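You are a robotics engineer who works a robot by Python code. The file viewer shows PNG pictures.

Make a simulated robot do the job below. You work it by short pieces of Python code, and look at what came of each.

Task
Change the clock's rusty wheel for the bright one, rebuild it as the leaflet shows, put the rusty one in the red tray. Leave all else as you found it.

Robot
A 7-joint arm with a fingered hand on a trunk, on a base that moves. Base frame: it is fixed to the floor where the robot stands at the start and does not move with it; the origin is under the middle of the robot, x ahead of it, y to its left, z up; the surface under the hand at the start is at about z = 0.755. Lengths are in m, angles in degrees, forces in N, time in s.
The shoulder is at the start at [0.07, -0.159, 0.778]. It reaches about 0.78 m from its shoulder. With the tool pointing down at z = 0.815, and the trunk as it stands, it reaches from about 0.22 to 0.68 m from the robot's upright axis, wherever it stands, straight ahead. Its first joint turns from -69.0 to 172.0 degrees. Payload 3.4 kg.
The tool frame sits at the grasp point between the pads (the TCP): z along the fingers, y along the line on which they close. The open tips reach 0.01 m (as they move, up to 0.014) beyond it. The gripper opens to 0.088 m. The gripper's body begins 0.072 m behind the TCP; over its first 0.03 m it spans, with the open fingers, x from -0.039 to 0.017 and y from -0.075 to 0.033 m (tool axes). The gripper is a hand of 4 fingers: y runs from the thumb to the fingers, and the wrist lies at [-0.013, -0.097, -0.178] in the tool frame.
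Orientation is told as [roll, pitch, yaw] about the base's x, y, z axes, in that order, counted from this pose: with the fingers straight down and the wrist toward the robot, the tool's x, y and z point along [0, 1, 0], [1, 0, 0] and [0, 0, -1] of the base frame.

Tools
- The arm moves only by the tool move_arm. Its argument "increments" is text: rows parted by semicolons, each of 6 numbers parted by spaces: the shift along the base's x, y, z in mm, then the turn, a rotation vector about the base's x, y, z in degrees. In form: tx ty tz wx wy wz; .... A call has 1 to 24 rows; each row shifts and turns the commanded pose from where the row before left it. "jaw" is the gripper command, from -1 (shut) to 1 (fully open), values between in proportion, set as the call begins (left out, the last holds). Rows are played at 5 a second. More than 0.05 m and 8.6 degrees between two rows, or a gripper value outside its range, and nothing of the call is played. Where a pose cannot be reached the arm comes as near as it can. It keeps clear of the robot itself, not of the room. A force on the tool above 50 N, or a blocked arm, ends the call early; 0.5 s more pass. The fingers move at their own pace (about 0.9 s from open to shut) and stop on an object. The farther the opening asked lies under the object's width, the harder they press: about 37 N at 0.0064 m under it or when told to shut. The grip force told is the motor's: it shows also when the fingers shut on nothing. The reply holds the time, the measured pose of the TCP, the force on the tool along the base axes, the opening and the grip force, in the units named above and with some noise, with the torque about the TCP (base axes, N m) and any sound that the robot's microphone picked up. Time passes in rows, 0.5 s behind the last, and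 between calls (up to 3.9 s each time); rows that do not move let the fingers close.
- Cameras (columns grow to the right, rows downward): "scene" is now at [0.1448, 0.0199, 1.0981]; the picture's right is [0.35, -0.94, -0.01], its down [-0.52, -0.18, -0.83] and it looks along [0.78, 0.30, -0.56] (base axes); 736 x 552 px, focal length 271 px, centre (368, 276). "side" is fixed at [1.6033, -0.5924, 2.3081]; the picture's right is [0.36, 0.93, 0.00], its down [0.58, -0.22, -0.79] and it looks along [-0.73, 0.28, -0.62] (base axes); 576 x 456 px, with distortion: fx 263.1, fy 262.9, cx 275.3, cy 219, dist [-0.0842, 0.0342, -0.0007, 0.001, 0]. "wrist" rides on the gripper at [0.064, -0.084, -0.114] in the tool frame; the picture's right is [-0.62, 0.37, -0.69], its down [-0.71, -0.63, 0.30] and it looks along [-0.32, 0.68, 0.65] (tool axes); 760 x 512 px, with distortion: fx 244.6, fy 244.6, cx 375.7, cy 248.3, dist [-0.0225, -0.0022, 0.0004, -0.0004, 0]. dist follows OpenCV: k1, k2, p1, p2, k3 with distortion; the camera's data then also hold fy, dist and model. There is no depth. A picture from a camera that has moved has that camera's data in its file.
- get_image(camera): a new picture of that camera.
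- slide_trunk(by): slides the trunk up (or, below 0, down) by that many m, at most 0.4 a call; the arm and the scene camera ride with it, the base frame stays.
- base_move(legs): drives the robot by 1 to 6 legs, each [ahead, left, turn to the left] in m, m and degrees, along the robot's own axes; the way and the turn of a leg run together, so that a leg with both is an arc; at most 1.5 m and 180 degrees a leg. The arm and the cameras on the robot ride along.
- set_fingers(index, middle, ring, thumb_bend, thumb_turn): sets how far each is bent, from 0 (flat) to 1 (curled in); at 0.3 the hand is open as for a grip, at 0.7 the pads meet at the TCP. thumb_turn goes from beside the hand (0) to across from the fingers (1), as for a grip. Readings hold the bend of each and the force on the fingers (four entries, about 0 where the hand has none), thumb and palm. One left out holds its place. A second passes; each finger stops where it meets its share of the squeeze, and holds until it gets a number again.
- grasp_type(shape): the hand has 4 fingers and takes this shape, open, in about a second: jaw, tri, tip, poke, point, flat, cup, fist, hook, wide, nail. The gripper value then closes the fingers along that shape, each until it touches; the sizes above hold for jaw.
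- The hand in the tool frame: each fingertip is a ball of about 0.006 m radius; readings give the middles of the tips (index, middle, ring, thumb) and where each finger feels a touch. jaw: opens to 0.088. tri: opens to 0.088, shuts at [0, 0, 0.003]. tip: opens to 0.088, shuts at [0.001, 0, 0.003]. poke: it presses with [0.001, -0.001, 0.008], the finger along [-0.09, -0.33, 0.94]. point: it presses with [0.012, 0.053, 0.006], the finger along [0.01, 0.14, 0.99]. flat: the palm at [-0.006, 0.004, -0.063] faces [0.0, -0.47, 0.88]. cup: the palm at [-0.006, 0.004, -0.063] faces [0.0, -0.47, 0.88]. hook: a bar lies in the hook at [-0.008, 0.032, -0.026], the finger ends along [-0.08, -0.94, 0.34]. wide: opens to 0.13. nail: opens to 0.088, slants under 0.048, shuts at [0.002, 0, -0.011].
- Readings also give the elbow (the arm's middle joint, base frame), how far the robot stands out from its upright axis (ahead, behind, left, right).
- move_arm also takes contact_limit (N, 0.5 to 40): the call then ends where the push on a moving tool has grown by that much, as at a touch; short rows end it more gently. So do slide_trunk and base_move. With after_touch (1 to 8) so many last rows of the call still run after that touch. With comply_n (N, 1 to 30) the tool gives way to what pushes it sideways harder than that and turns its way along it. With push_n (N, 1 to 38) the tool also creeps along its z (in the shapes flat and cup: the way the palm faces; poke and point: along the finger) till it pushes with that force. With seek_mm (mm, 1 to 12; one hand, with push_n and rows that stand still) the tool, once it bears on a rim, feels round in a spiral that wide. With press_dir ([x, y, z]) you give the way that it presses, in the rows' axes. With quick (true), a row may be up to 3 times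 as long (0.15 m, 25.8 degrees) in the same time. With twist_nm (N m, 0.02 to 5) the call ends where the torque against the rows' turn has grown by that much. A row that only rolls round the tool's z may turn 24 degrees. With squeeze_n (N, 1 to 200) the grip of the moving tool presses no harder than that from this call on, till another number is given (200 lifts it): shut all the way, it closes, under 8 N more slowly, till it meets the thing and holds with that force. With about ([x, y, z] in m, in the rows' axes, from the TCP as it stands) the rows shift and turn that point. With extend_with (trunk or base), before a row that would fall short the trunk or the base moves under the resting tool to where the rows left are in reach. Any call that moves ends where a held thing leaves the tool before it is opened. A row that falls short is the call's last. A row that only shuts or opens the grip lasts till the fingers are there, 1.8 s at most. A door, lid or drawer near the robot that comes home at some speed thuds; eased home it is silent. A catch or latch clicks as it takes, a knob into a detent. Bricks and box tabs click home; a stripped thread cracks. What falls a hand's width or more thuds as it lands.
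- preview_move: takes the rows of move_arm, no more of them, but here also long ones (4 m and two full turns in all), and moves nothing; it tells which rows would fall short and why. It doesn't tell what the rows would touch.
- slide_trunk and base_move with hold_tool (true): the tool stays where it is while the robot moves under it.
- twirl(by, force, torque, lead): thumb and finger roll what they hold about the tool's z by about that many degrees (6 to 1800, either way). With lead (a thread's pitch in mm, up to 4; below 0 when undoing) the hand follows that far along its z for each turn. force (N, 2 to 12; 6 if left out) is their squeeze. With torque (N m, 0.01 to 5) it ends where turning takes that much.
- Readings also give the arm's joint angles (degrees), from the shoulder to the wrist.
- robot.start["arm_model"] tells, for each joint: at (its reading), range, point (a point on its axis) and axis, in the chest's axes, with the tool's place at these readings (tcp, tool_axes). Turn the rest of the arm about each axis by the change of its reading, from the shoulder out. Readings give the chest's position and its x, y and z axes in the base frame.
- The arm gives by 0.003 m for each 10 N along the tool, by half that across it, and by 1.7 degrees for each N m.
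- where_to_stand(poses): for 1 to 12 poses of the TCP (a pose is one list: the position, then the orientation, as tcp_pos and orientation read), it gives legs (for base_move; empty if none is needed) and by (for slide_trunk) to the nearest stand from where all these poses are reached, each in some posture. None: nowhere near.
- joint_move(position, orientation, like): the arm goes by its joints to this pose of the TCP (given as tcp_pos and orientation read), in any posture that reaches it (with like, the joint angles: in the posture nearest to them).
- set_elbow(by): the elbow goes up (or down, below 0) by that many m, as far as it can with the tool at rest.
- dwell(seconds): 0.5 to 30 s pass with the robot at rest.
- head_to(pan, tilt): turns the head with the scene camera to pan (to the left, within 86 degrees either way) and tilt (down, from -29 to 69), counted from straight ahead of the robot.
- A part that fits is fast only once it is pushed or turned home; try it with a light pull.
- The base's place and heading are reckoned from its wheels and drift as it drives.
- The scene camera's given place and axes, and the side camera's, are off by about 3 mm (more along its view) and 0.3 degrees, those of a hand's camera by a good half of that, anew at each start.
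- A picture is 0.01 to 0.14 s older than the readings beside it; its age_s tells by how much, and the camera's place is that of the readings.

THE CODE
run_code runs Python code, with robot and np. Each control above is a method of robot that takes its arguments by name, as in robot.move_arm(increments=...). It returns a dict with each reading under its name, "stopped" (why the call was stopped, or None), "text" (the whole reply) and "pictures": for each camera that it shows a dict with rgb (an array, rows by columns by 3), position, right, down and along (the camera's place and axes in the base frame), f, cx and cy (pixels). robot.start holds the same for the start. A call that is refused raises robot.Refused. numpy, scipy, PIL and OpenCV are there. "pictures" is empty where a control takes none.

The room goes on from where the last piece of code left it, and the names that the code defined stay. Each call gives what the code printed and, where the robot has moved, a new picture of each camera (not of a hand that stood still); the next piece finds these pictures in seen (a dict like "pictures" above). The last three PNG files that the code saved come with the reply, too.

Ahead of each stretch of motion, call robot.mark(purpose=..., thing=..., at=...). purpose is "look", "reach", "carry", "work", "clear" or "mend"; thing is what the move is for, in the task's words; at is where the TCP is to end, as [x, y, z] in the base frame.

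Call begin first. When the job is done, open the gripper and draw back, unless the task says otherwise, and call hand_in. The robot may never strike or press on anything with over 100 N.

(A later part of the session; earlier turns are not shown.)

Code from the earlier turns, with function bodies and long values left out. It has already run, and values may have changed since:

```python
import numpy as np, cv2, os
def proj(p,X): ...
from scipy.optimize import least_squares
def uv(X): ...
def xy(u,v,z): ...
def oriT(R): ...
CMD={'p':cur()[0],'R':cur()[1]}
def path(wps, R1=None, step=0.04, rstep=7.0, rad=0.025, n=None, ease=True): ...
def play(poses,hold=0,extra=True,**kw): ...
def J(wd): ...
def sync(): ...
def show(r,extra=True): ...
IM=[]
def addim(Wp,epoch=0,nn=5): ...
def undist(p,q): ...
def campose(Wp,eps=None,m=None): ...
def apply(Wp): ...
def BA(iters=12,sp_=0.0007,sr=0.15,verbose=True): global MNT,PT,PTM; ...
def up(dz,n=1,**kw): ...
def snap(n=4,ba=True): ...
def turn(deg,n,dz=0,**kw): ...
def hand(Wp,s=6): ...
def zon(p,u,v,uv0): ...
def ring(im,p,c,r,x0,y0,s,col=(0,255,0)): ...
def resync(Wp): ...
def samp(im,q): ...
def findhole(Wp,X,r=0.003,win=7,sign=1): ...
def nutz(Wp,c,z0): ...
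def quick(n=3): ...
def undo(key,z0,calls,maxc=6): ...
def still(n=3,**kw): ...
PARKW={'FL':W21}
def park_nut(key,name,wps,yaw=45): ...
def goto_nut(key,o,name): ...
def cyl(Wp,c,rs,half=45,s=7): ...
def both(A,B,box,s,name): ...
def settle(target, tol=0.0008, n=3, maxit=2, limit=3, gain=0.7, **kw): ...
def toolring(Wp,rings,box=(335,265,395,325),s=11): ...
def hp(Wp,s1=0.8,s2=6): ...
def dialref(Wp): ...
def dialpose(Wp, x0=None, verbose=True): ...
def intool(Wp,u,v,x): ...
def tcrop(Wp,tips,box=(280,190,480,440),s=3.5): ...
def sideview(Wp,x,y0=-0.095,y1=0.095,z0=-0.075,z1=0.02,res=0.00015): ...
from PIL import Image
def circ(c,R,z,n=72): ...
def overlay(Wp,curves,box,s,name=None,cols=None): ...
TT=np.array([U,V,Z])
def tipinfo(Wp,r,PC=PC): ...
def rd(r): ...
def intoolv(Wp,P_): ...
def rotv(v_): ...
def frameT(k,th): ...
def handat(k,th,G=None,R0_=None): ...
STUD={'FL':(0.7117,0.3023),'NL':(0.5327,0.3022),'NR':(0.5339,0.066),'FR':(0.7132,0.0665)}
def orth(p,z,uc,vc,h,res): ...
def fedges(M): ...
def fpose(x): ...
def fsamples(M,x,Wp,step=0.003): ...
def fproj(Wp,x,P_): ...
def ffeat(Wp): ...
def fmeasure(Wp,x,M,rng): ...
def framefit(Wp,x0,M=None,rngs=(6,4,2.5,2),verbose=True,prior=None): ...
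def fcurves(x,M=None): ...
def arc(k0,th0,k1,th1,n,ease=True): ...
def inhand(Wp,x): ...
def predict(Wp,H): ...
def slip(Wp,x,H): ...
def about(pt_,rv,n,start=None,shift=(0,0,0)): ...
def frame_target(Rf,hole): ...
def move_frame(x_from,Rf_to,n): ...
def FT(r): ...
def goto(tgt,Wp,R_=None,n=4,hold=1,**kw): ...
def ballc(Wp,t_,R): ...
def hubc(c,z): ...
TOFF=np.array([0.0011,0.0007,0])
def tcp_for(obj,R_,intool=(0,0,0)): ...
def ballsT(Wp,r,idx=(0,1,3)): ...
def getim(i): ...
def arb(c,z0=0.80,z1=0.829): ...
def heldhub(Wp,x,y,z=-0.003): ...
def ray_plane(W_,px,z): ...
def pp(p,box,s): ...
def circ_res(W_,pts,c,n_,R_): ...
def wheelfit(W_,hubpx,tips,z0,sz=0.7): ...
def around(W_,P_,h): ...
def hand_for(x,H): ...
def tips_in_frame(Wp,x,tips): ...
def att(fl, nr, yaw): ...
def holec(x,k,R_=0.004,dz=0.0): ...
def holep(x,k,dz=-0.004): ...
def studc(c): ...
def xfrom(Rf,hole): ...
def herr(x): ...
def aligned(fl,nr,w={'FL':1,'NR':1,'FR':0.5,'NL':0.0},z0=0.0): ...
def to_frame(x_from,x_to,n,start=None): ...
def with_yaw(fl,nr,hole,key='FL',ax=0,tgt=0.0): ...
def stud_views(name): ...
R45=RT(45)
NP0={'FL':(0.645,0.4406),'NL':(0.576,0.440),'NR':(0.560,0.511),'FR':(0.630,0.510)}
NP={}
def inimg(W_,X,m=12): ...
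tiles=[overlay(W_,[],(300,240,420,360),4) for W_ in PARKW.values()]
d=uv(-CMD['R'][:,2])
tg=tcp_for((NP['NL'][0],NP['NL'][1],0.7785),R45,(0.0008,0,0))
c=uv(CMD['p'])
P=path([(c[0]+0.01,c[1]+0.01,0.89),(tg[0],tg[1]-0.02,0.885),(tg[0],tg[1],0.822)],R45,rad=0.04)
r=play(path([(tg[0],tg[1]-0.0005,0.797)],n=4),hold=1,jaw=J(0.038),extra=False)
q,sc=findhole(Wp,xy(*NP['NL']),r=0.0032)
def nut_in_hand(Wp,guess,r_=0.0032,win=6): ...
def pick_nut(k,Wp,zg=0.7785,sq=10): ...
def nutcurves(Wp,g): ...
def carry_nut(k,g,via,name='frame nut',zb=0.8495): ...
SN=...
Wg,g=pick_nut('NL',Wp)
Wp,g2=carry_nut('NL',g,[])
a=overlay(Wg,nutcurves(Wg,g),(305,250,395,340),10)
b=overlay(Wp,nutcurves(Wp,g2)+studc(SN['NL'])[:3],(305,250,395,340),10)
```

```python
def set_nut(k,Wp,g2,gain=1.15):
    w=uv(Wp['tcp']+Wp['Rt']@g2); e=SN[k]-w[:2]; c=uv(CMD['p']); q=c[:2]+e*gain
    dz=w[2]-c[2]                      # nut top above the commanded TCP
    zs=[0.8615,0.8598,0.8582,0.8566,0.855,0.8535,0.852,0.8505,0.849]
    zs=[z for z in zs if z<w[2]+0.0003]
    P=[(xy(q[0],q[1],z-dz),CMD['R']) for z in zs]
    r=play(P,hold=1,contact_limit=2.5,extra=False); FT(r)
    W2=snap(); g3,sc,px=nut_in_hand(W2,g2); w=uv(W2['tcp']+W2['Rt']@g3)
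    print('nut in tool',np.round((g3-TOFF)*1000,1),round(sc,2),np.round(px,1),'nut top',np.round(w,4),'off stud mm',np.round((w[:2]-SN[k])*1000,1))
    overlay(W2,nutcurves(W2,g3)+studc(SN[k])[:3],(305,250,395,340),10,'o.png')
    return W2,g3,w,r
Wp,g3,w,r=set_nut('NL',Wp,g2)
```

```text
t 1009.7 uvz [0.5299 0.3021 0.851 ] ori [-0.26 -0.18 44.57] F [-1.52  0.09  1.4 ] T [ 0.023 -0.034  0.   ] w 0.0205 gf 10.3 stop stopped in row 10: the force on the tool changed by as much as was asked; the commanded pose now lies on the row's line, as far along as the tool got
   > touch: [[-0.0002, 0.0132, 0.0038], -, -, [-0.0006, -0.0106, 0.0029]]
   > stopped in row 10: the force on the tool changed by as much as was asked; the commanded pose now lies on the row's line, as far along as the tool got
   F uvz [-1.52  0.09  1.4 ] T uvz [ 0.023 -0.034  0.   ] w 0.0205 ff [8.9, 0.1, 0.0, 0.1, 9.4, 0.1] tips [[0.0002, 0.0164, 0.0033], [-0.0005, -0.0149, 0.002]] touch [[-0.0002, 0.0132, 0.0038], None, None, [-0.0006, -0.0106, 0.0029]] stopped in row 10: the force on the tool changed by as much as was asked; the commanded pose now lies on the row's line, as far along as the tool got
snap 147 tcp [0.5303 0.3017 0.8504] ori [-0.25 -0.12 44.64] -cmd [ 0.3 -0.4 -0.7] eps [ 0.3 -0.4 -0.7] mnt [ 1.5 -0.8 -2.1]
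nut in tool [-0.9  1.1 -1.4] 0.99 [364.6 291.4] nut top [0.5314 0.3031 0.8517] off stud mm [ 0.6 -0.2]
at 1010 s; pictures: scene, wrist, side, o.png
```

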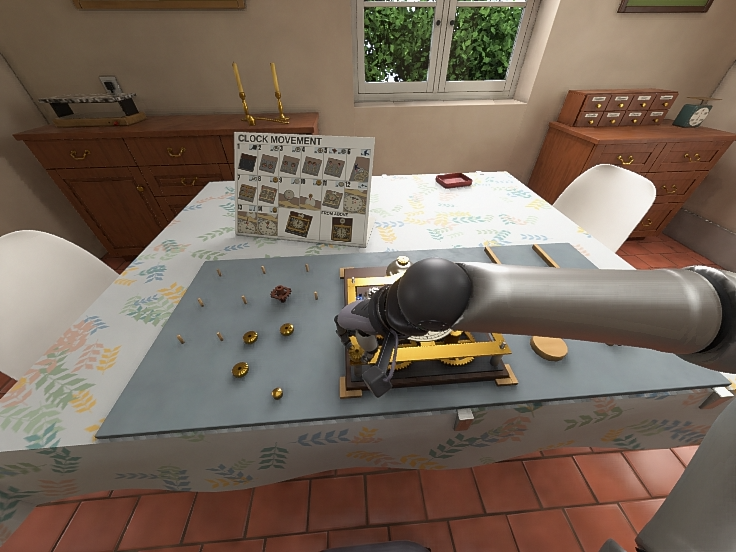

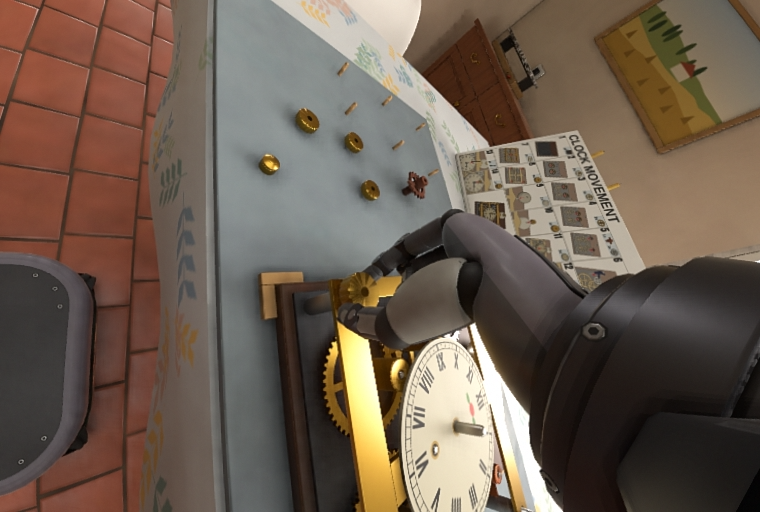

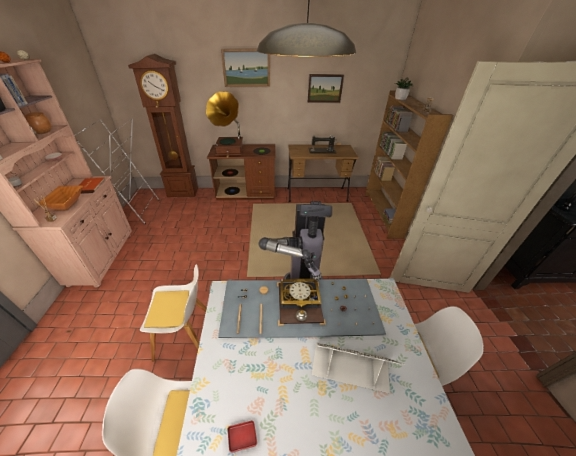

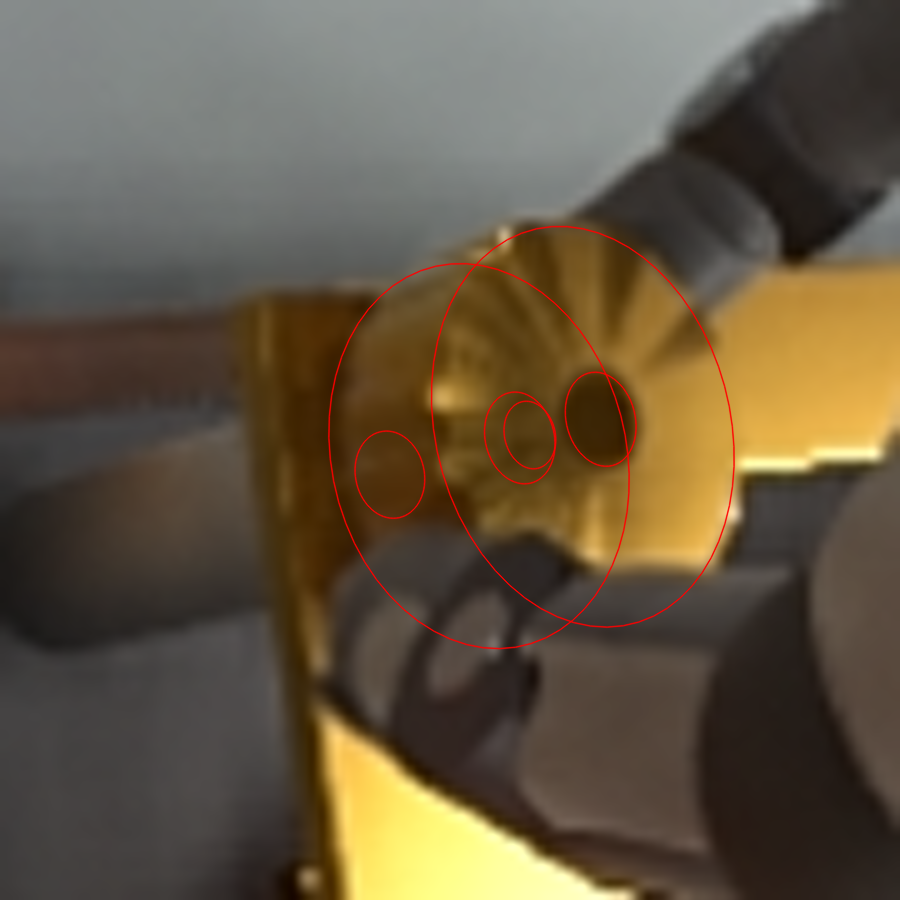

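```python
robot.mark(purpose='work',thing='frame nut',at=xy(*SN['NL'],0.846).tolist())
def tw(k,**kw):
    r=robot.twirl(**kw); show(r,False); sync()
    W2=snap(); z=nutz(W2,SN[k],uv(W2['tcp'])[2]+0.001)
    overlay(W2,[circ(SN[k],0.003,0.8468),circ(SN[k],0.0128,0.8458),circ(SN[k],0.0128,0.835)],(305,250,395,340),10,'o.png')
    return r,W2,z
r,Wp,z=tw('NL',by=1100,force=6,lead=1.2)
```

```text
t 1063.2 uvz [0.5308 0.3014 0.8467] ori [-0.31 -0.08 44.64] F [-0.44  0.05  0.5 ] T [-0.02   0.025  0.   ] w 0.0272 gf 0.1 stop None
   > fingers rolled: 1099.0
   > strokes: 27
snap 148 tcp [0.5308 0.3017 0.8469] ori [-0.25 -0.09 44.64] -cmd [-0.   0.2  0.2] eps [-0.   0.2  0.2] mnt [ 1.5 -0.8 -2.1]
nut top 0.85 miss 0.0005 score 0.73 px [365.3 291.5]
at 1063 s; pictures: scene, wrist, side, o.png
```

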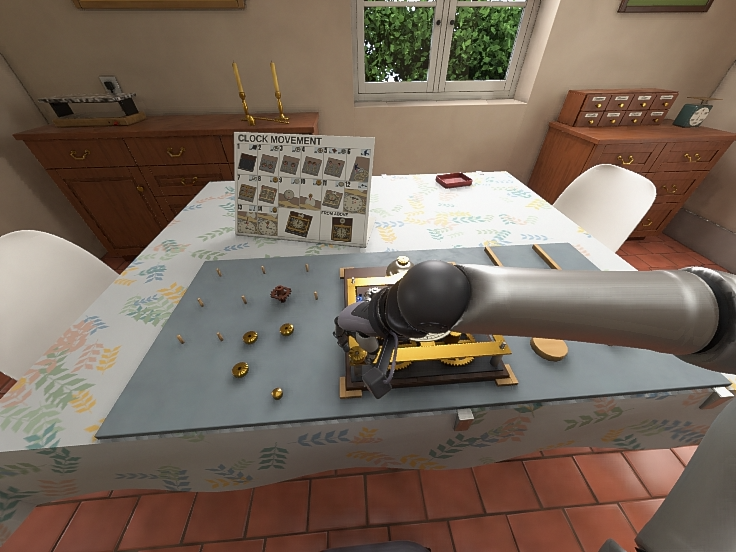

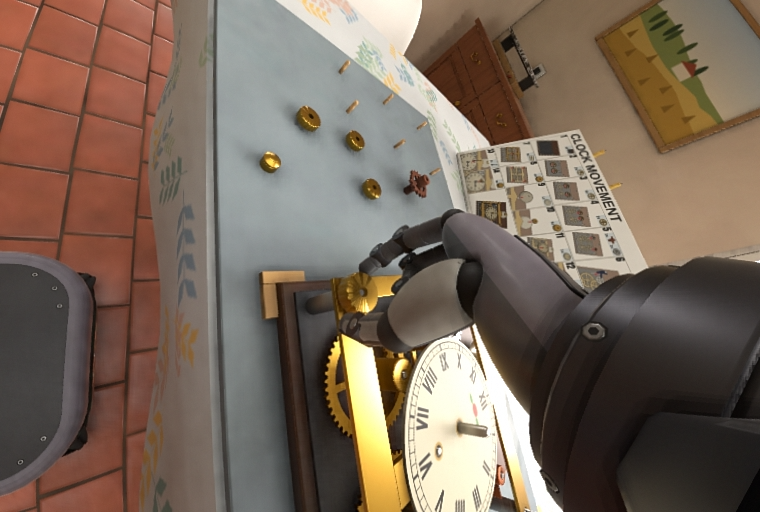

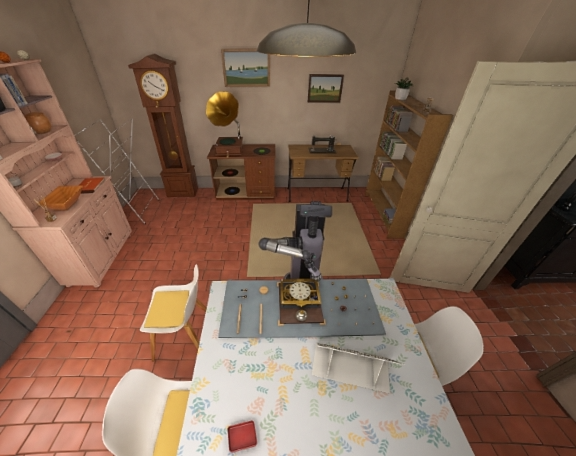

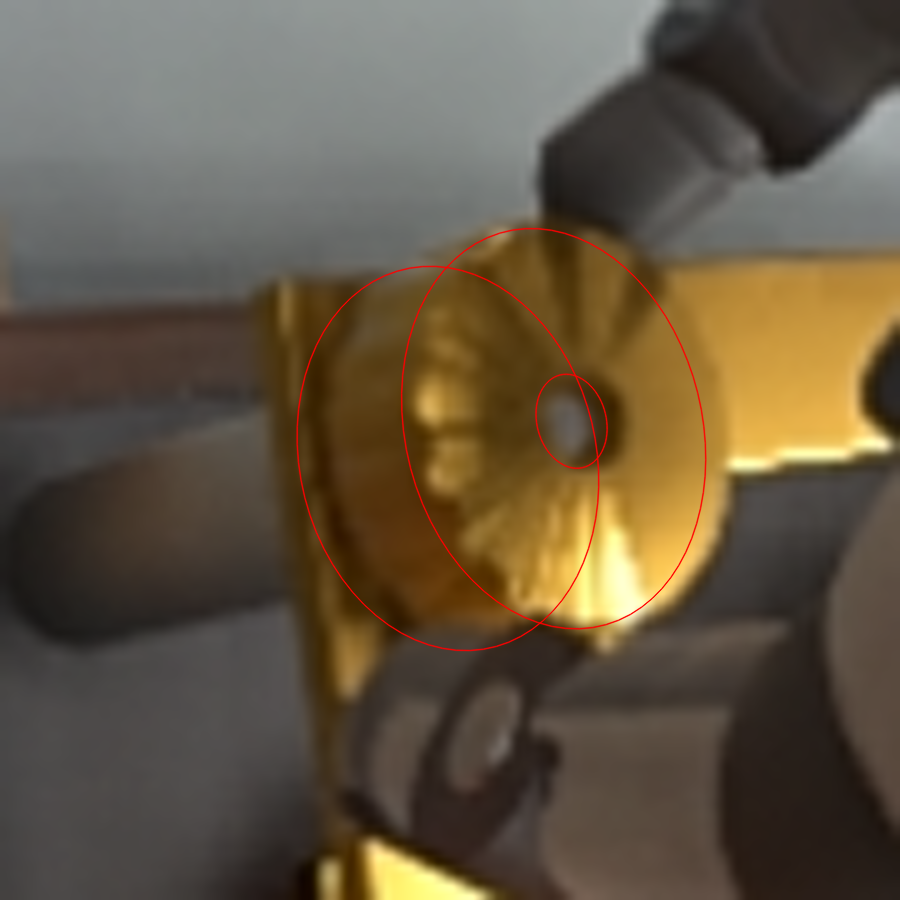

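```python
r,Wp,z=tw('NL',by=800,force=6,lead=0.6)
print(r['text'])
```

```text
t 1135.0 uvz [0.5479 0.3196 0.8454] ori [ 0.97  0.36 70.23] F [11.29 15.86 -5.5 ] T [ 0.006  0.013 -0.06 ] w 0.0039 gf 37.5 stop the grip shut on nothing
   > mean force: [2.52, -3.51, -0.33]
   > touch: [[0.0041, -0.0127, -0.0026], -, -, -]
   > fingers rolled: 361.0
   > strokes: 8
   > stopped: the grip shut on nothing
snap 149 tcp [0.5482 0.3202 0.8451] ori [ 0.99  0.57 70.17] -cmd [ 0.3  0.6 -0.3] eps [ 0.3  0.6 -0.3] mnt [ 1.4 -0.8 -2.1]
nut top 0.8468 miss 0.0009 score 0.45 px [335.9 312.6]
clock: 1135.0
tcp_pos: [0.6226, 0.1148, 0.8449]
orientation: [1.0, 0.4, 50.3]
wrist_force: [16.0, 11.1, -5.5]
mean force: [2.52, -3.51, -0.33]
wrist_torque: [0.01, 0.01, -0.06]
grip_width: 0.0039
grip_force: 37.5
shape: tip
bend: [0.76, 1.0, 1.0, 0.78, 1.0]
finger forces: [20.9, 0.0, 0.0, 0.0, 0.1, 0.0]
fingertips: [[0.0031, -0.0118, -0.0034], [-0.0078, -0.0014, -0.0489], [-0.021, -0.0038, -0.0551], [-0.0027, 0.0107, -0.0111]]
touch: [[0.0041, -0.0127, -0.0026], -, -, -]
joint angles: [132.6, 47.1, 67.6, 120.0, -57.0, -49.1, -4.7]
elbow: [0.3534, -0.1655, 1.032]
trunk travel left (down, up): [-0.521, 0.319]
robot x, y, heading: [0.2461, 0.2358, -19.2]
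stands out: [0.441, 0.235, 0.259, 0.413]
chest position: [0.2514, 0.2373, 0.899]
chest axes: [[0.9443, -0.3292, -0.0034], [0.3291, 0.9443, -0.0022], [0.004, 0.001, 1.0]]
head pan, tilt: [-4.9, 40.0]
fingers rolled: 361.0
strokes: 8
stopped: the grip shut on nothing
at 1135 s; pictures: scene, wrist, side, o.png
```

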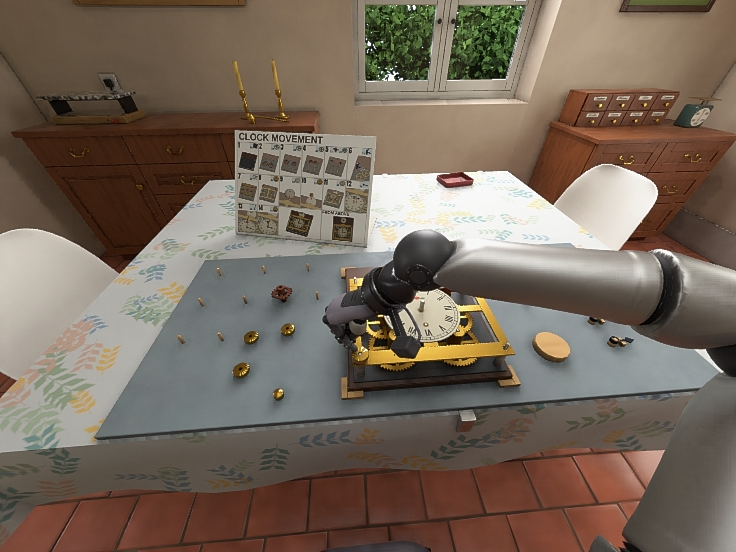

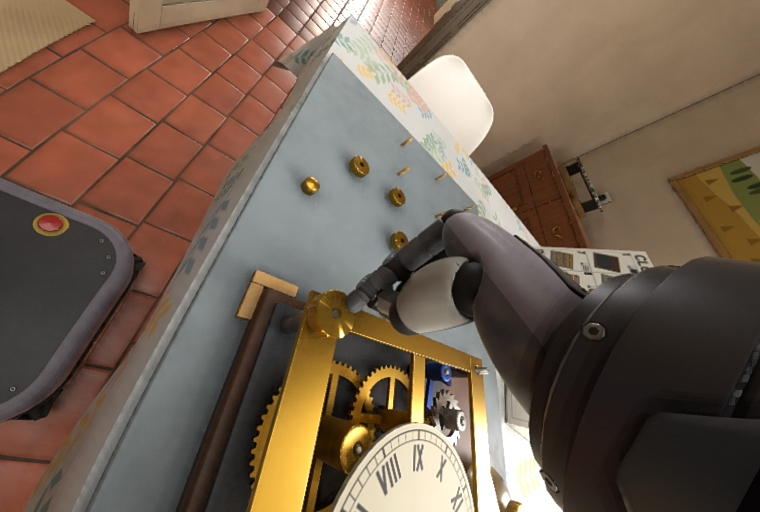

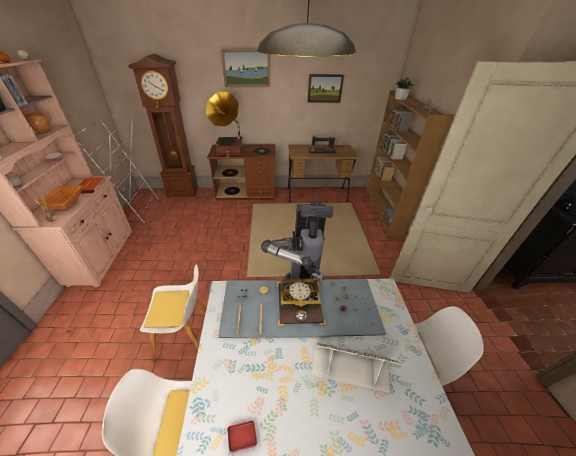

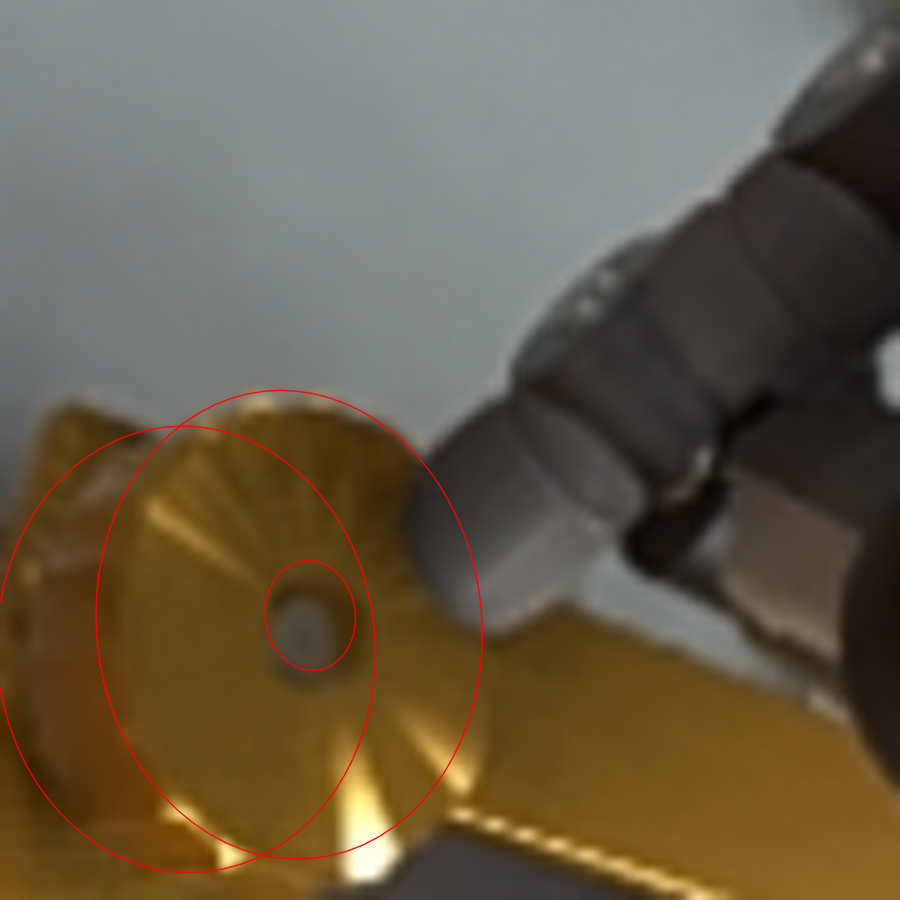

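```python
robot.mark(purpose='mend',thing='frame nut',at=xy(0.552,0.326,0.88).tolist())
c=uv(CMD['p'])
r=play([(xy(c[0]+0.001,c[1]+0.002,c[2]),CMD['R']),(xy(c[0]+0.003,c[1]+0.006,c[2]+0.002),CMD['R']),(xy(c[0]+0.004,c[1]+0.009,c[2]+0.012),CMD['R']),(xy(c[0]+0.004,c[1]+0.009,c[2]+0.026),CMD['R'])],squeeze_n=2); 
r=play(path([(c[0]+0.002,c[1]+0.012,0.885)],R45,n=5),hold=1,jaw=J(0.038))
Wp=snap()
x1=framefit(Wp,np.array([-0.0013,0.0013,0,0,0,0])); print(herr(x1))
overlay(Wp,[circ(SN['NL'],0.003,0.8468),circ(SN['NL'],0.0128,0.8458),circ(SN['NL'],0.0128,0.835)]+studc(SN['FL'])[:1]+studc(SN['NR'])[:1]+studc(SN['FR'])[:1],(220,250,540,512),5,'o.png')
```

```text
t 1137.5 uvz [0.5474 0.3247 0.8707] ori [ 0.98  0.56 70.17] F [ 0.71 -0.49  0.5 ] T [ 0.02  -0.025  0.02 ] w 0.0 gf 2.1 stop None
   cmd [0.5519 0.3286 0.8714] tips [[0.0024, -0.0037, 0.0009], [-0.0073, -0.0025, -0.0403], [-0.0204, -0.0064, -0.0471], [-0.0059, -0.003, 0.0011]] ff [0.0, 0.0, 0.1, 0.1, 0.0, 0.0] q [134.4, 44.9, 69.8, 116.4, -53.3, -52.2, -5.2]
t 1139.2 uvz [0.5464 0.328  0.885 ] ori [ 0.06 -0.14 44.89] F [-0.32  0.31  0.  ] T [-0.02   0.025  0.01 ] w 0.0366 gf 0.0 stop None
   cmd [0.5499 0.3316 0.885 ] tips [[-0.0007, 0.0246, 0.0045], [-0.0073, -0.0025, -0.0403], [-0.0204, -0.0064, -0.0471], [-0.0005, -0.0265, 0.0033]] ff [0.0, 0.1, 0.1, 0.1, 0.0, 0.0] q [148.5, 40.5, 61.8, 122.4, -65.4, -48.3, 31.3]
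snap 150 tcp [0.5465 0.3282 0.8853] ori [ 0.01 -0.17 45.01] -cmd [-3.4 -3.4  0.3] eps [0.1 0.3 0.3] mnt [ 1.4 -0.8 -2.1]
frame mm [ 0.36  0.93 -1.32] rot [0.3  0.01 0.29] n 96 / 104 holes {'FL': [-0.5, 1.4, -0.7], 'NL': [-0.5, 0.5, -0.7], 'NR': [0.7, 0.6, -1.9], 'FR': [0.7, 1.5, -1.9]}
{'FL': array([ 0.3,  0.2, -0.7]), 'NL': array([ 0.8, -0.4, -0.7]), 'NR': array([ 1.7, -0.7, -1.9]), 'FR': array([ 2. ,  0.1, -1.9])}
at 1139 s; pictures: scene, wrist, side, o.png
```

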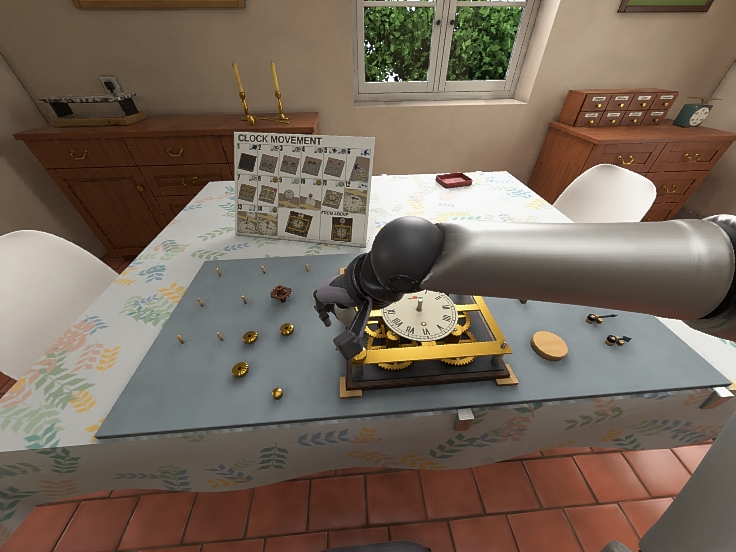

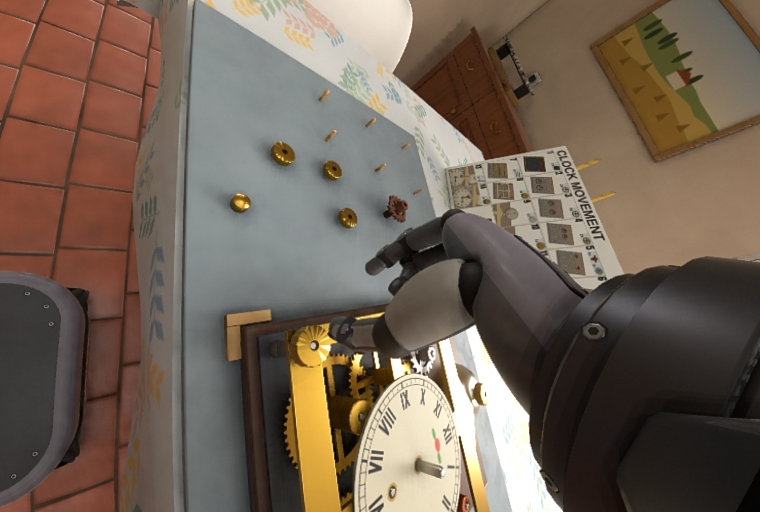

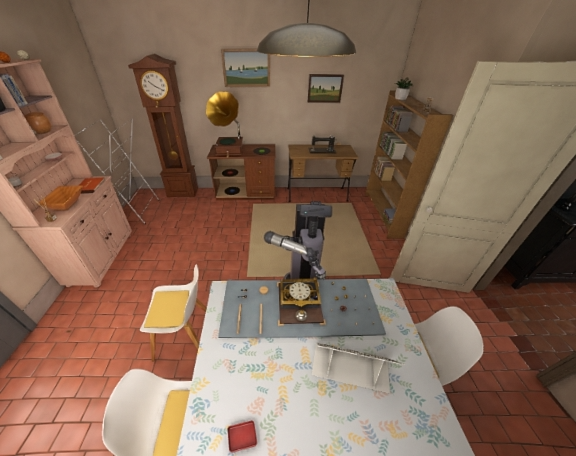

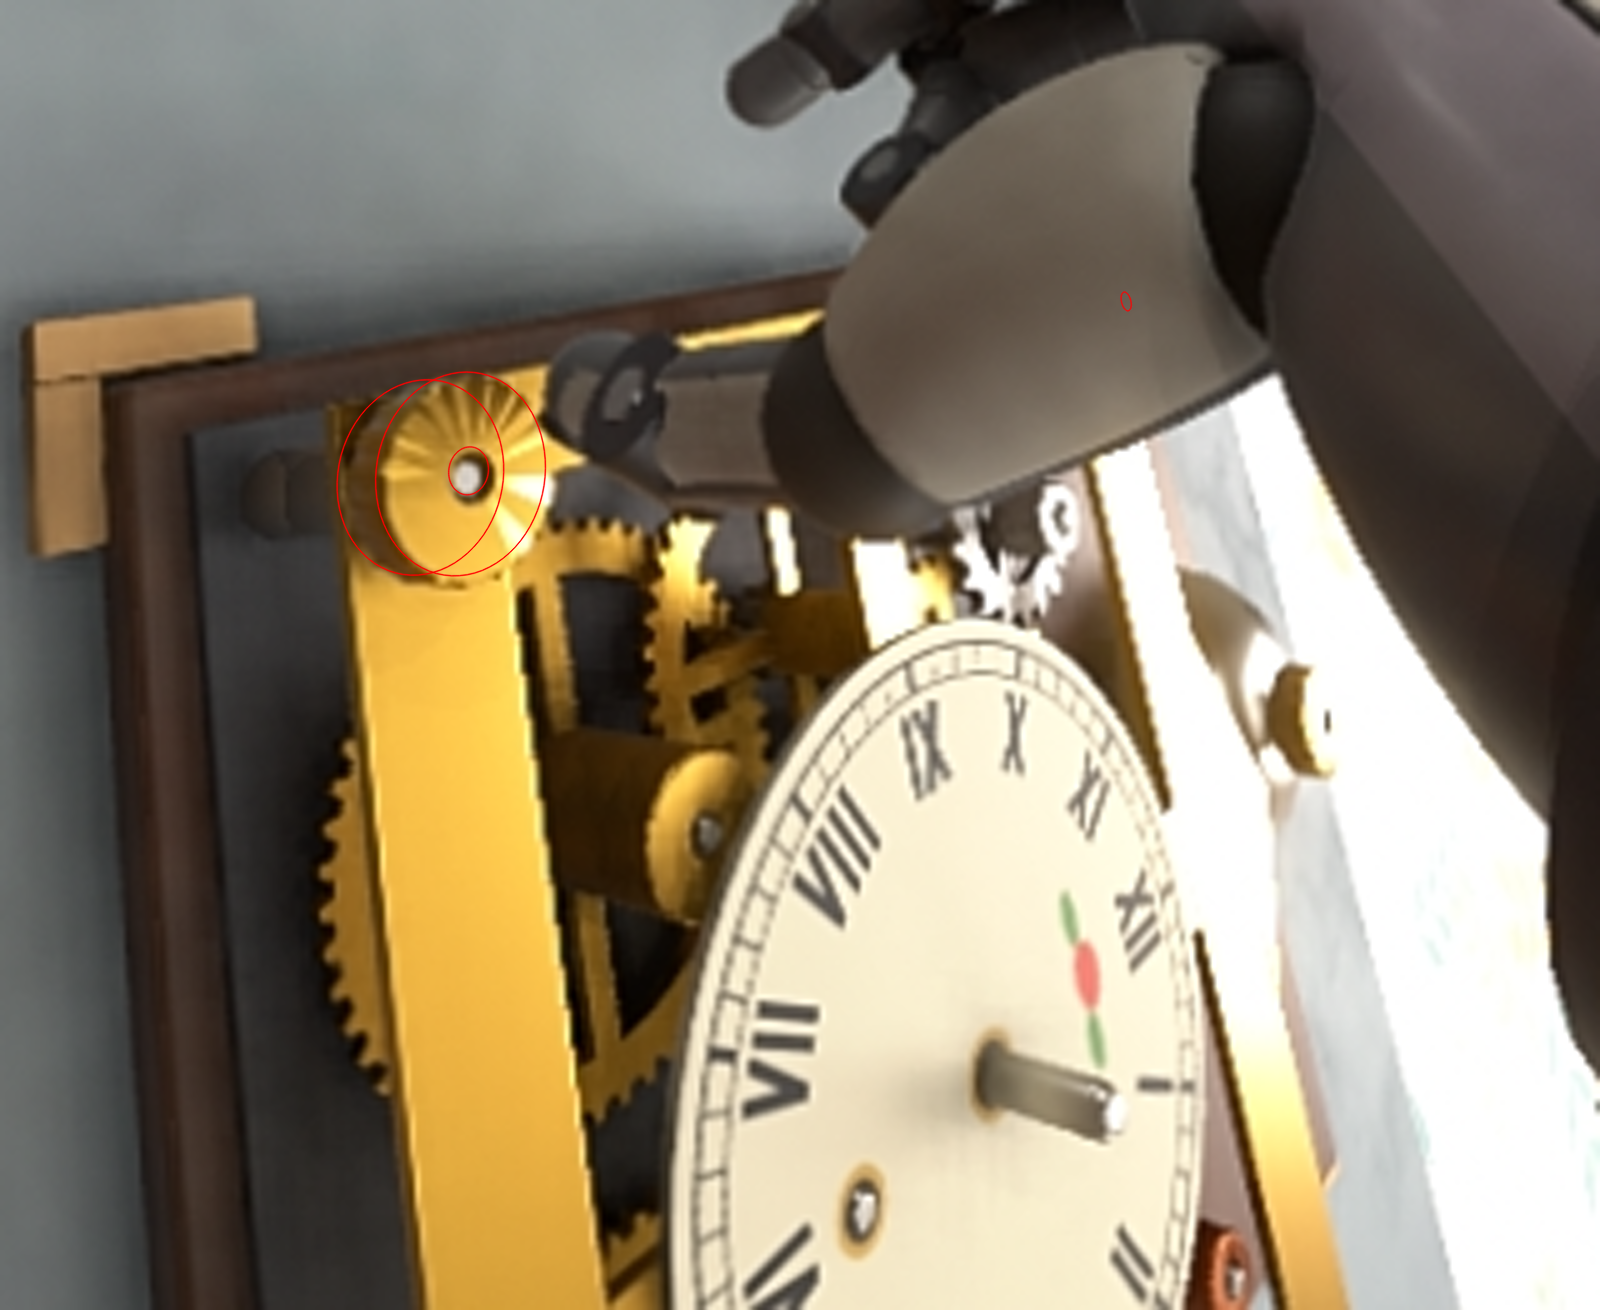

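```python
resync(Wp)
SN['NL']=ray_plane(Wp,pp((471,478),(220,250),5),0.8468); print(SN['NL'])
tg=tcp_for((*SN['NL'],0.8468),R45,(0.0,0.0005,0))
robot.mark(purpose='mend',thing='frame nut',at=xy(*tg).tolist())
r=play(path([(tg[0],tg[1],0.872),(tg[0],tg[1],0.8468)],R45,rad=0.012,n=6),hold=1,contact_limit=3,extra=False)
Wp=snap(); print(np.round((intoolv(Wp,(*SN['NL'],0.8468))-TOFF)*1000,1))
W_before=Wp
robot.mark(purpose='work',thing='frame nut',at=xy(*tg).tolist())
r=robot.twirl(by=120,force=7); print(r['text'].split('head pan')[1]); FT(r); print(r['clock'])
Wp=snap()
cs=[circ(SN['NL'],0.003,0.8468),circ(SN['NL'],0.0128,0.8458)]
Image.fromarray(np.hstack([overlay(W_,cs,(325,255,405,335),11) for W_ in (W_before,Wp)])).save('o.png')
```

```text
[0.5311 0.3022]
t 1142.0 uvz [0.5308 0.3013 0.8464] ori [-0.19  0.1  44.98] F [-0.14  0.69 -0.2 ] T [ 0.022 -0.003  0.01 ] w 0.0366 gf 0.2 stop None
snap 151 tcp [0.531  0.3013 0.8475] ori [-0.24  0.11 44.88] -cmd [0.  0.7 0.7] eps [ 0.2 -0.   1.1] mnt [ 1.4 -0.8 -2.1]
[-0.5  0.   0.7]
, tilt: [-4.9, 40.0]
fingers rolled: 74.0
strokes: 2
stopped: it turns too hard, or the strokes slip, at about 0.14 N m
   F uvz [0.71 0.49 0.13] T uvz [-0.003 -0.022 -0.05 ] w 0.0268 ff [0.0, 0.0, 0.0, 0.0, 0.0, 0.0] tips [[-0.0001, 0.0202, 0.0041], [0.0008, -0.023, 0.002]] touch None it turns too hard, or the strokes slip, at about 0.14 N m
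1149.2
snap 152 tcp [0.5309 0.3011 0.847 ] ori [-0.22  0.12 44.89] -cmd [-0.1  0.4  0.2] eps [ 0.2 -0.1  0.8] mnt [ 1.4 -0.8 -2.1]
at 1149 s; pictures: scene, wrist, side, o.png
```

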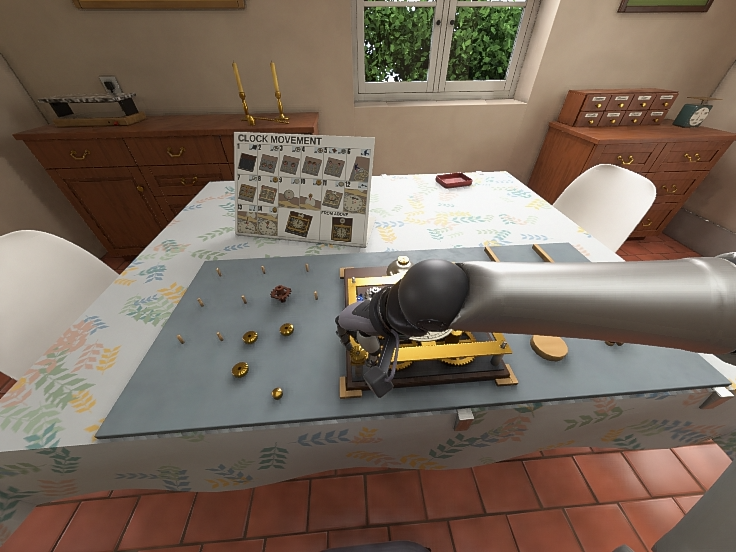

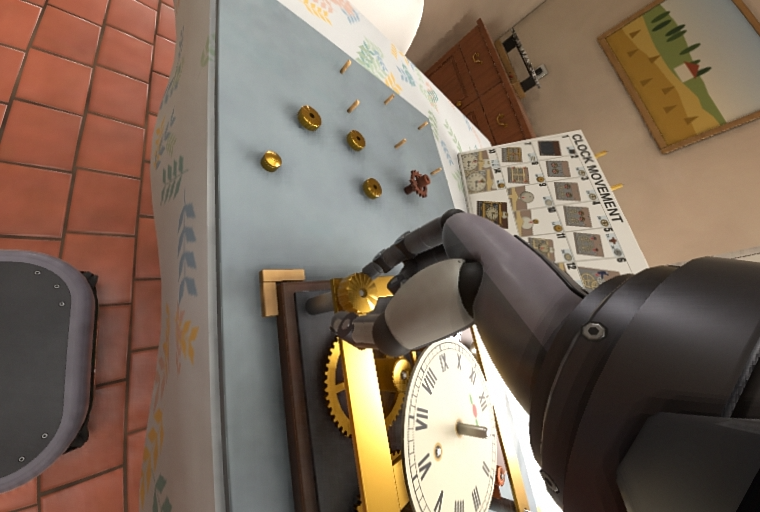

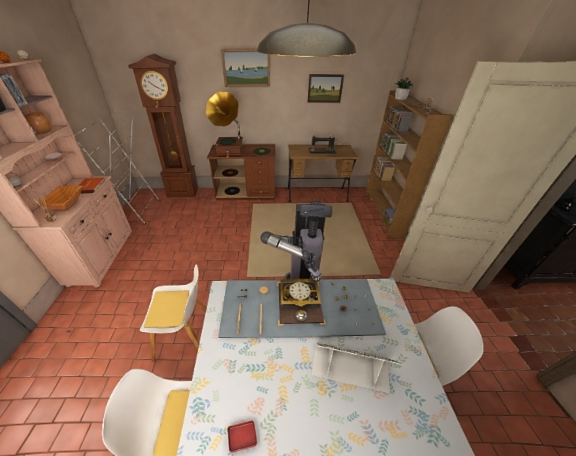

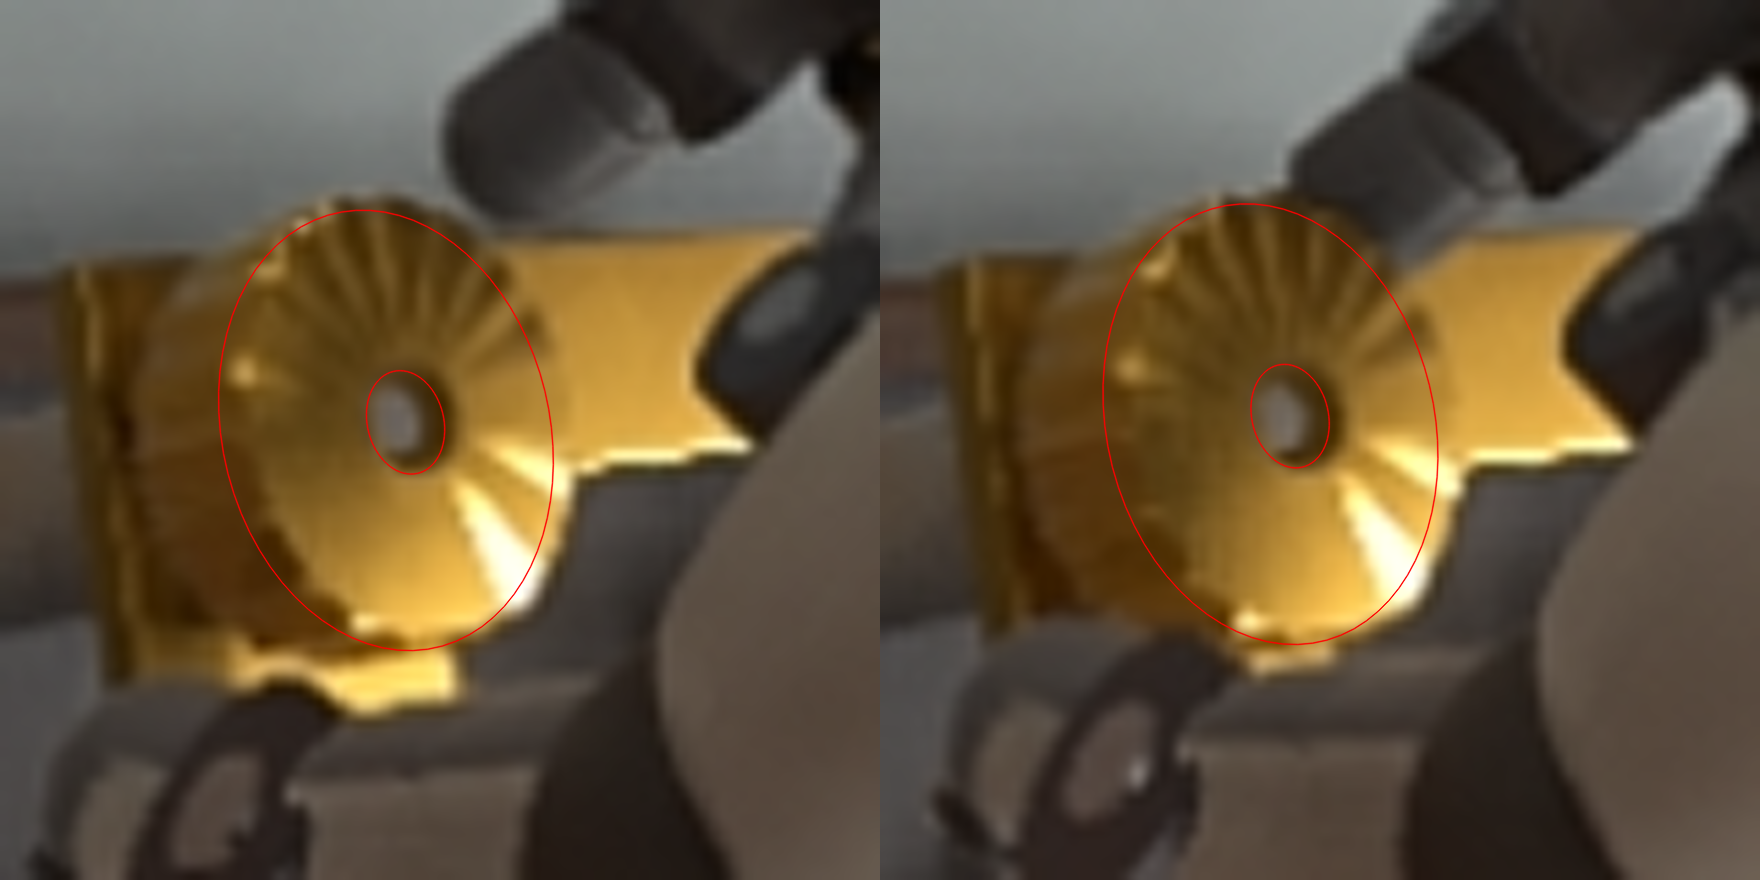

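```python
cands=[W_ for W_ in IM if np.linalg.norm(uv(W_['tcp'])-np.array([0.5327,0.302,0.85]))<0.03 and abs(oriT(W_['Rt'])[2]-45)<5]
for W_ in cands: print(W_['id'],uv(W_['tcp']))
Wo=[W_ for W_ in cands if W_['id']<100]
cs0=[circ(STUD['NL'],0.003,0.8468),circ(STUD['NL'],0.0128,0.8458)]
Wo1=min(Wo,key=lambda W_:uv(W_['tcp'])[2]+W_['id']*1e-4)
print(Wo1['id'])
Image.fromarray(np.hstack([overlay(Wo1,cs0,(325,255,405,335),11),overlay(W_before,cs,(325,255,405,335),11)])).save('o.png')
```

```text
21 [0.534  0.3015 0.8682]
22 [0.5348 0.3022 0.8465]
23 [0.5348 0.3022 0.8459]
24 [0.5344 0.3022 0.8485]
25 [0.5344 0.3022 0.8484]
26 [0.5354 0.3022 0.8628]
146 [0.5282 0.3015 0.8621]
147 [0.5302 0.3016 0.8504]
148 [0.5307 0.3015 0.847 ]
151 [0.5309 0.3013 0.8475]
152 [0.5309 0.3011 0.847 ]
23
at 1149 s; pictures: o.png
```

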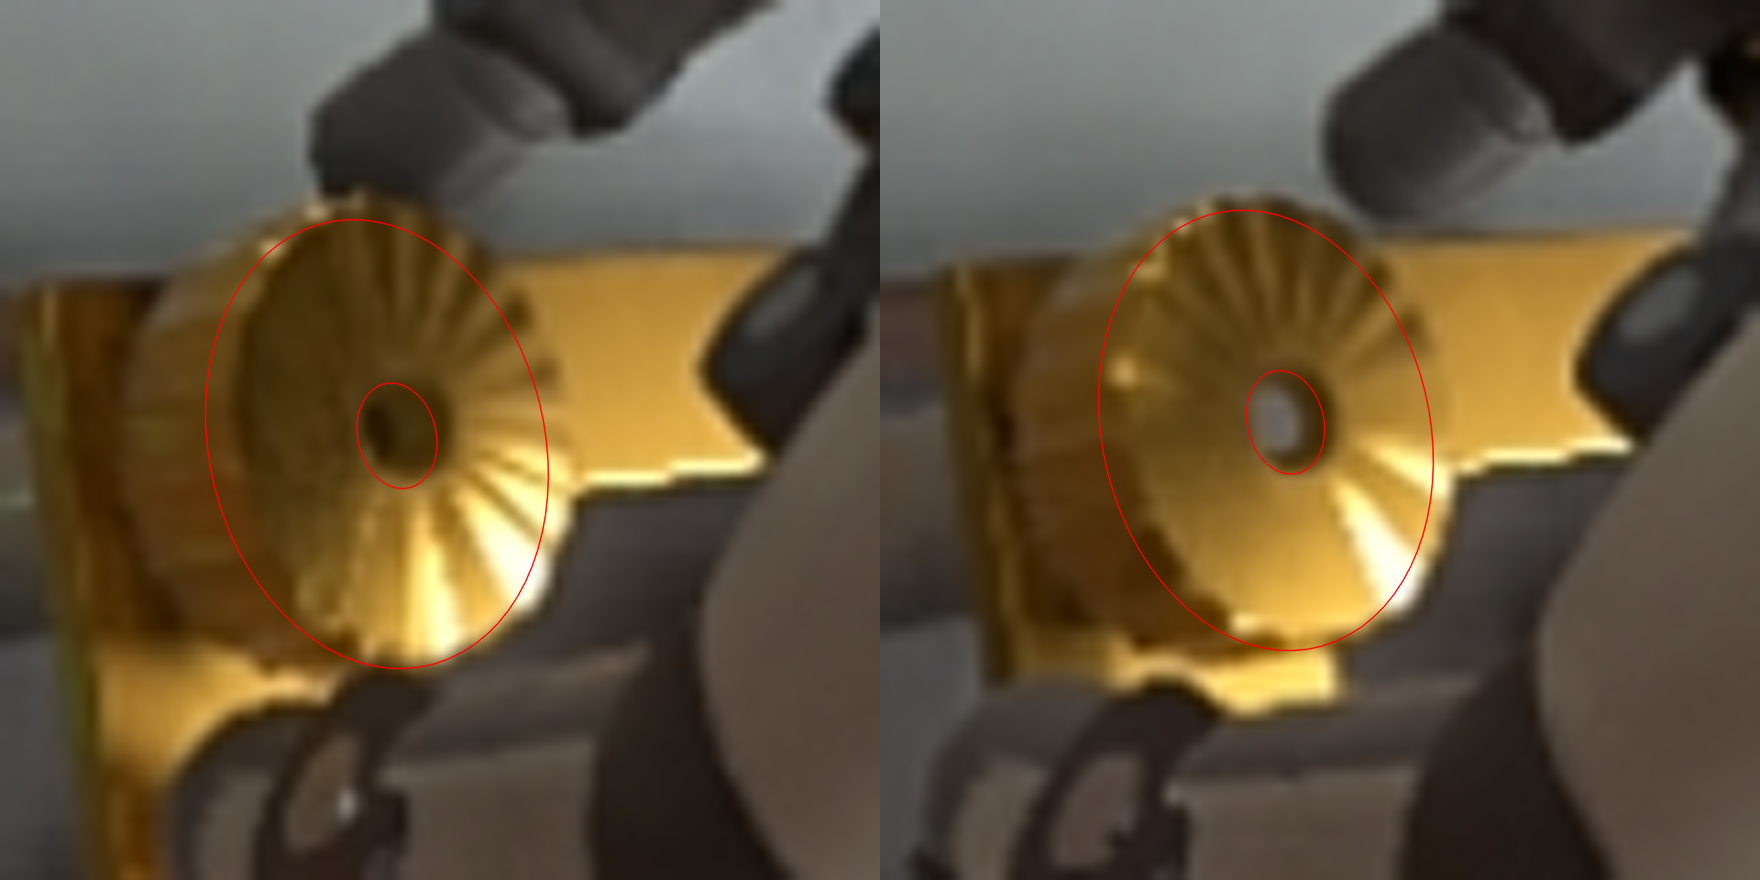

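```python
Image.fromarray(np.hstack([overlay(getim(22),cs0,(325,255,405,335),11),overlay(W_before,cs,(325,255,405,335),11)])).save('o.png')
```

```text
at 1149 s; pictures: o.png
```

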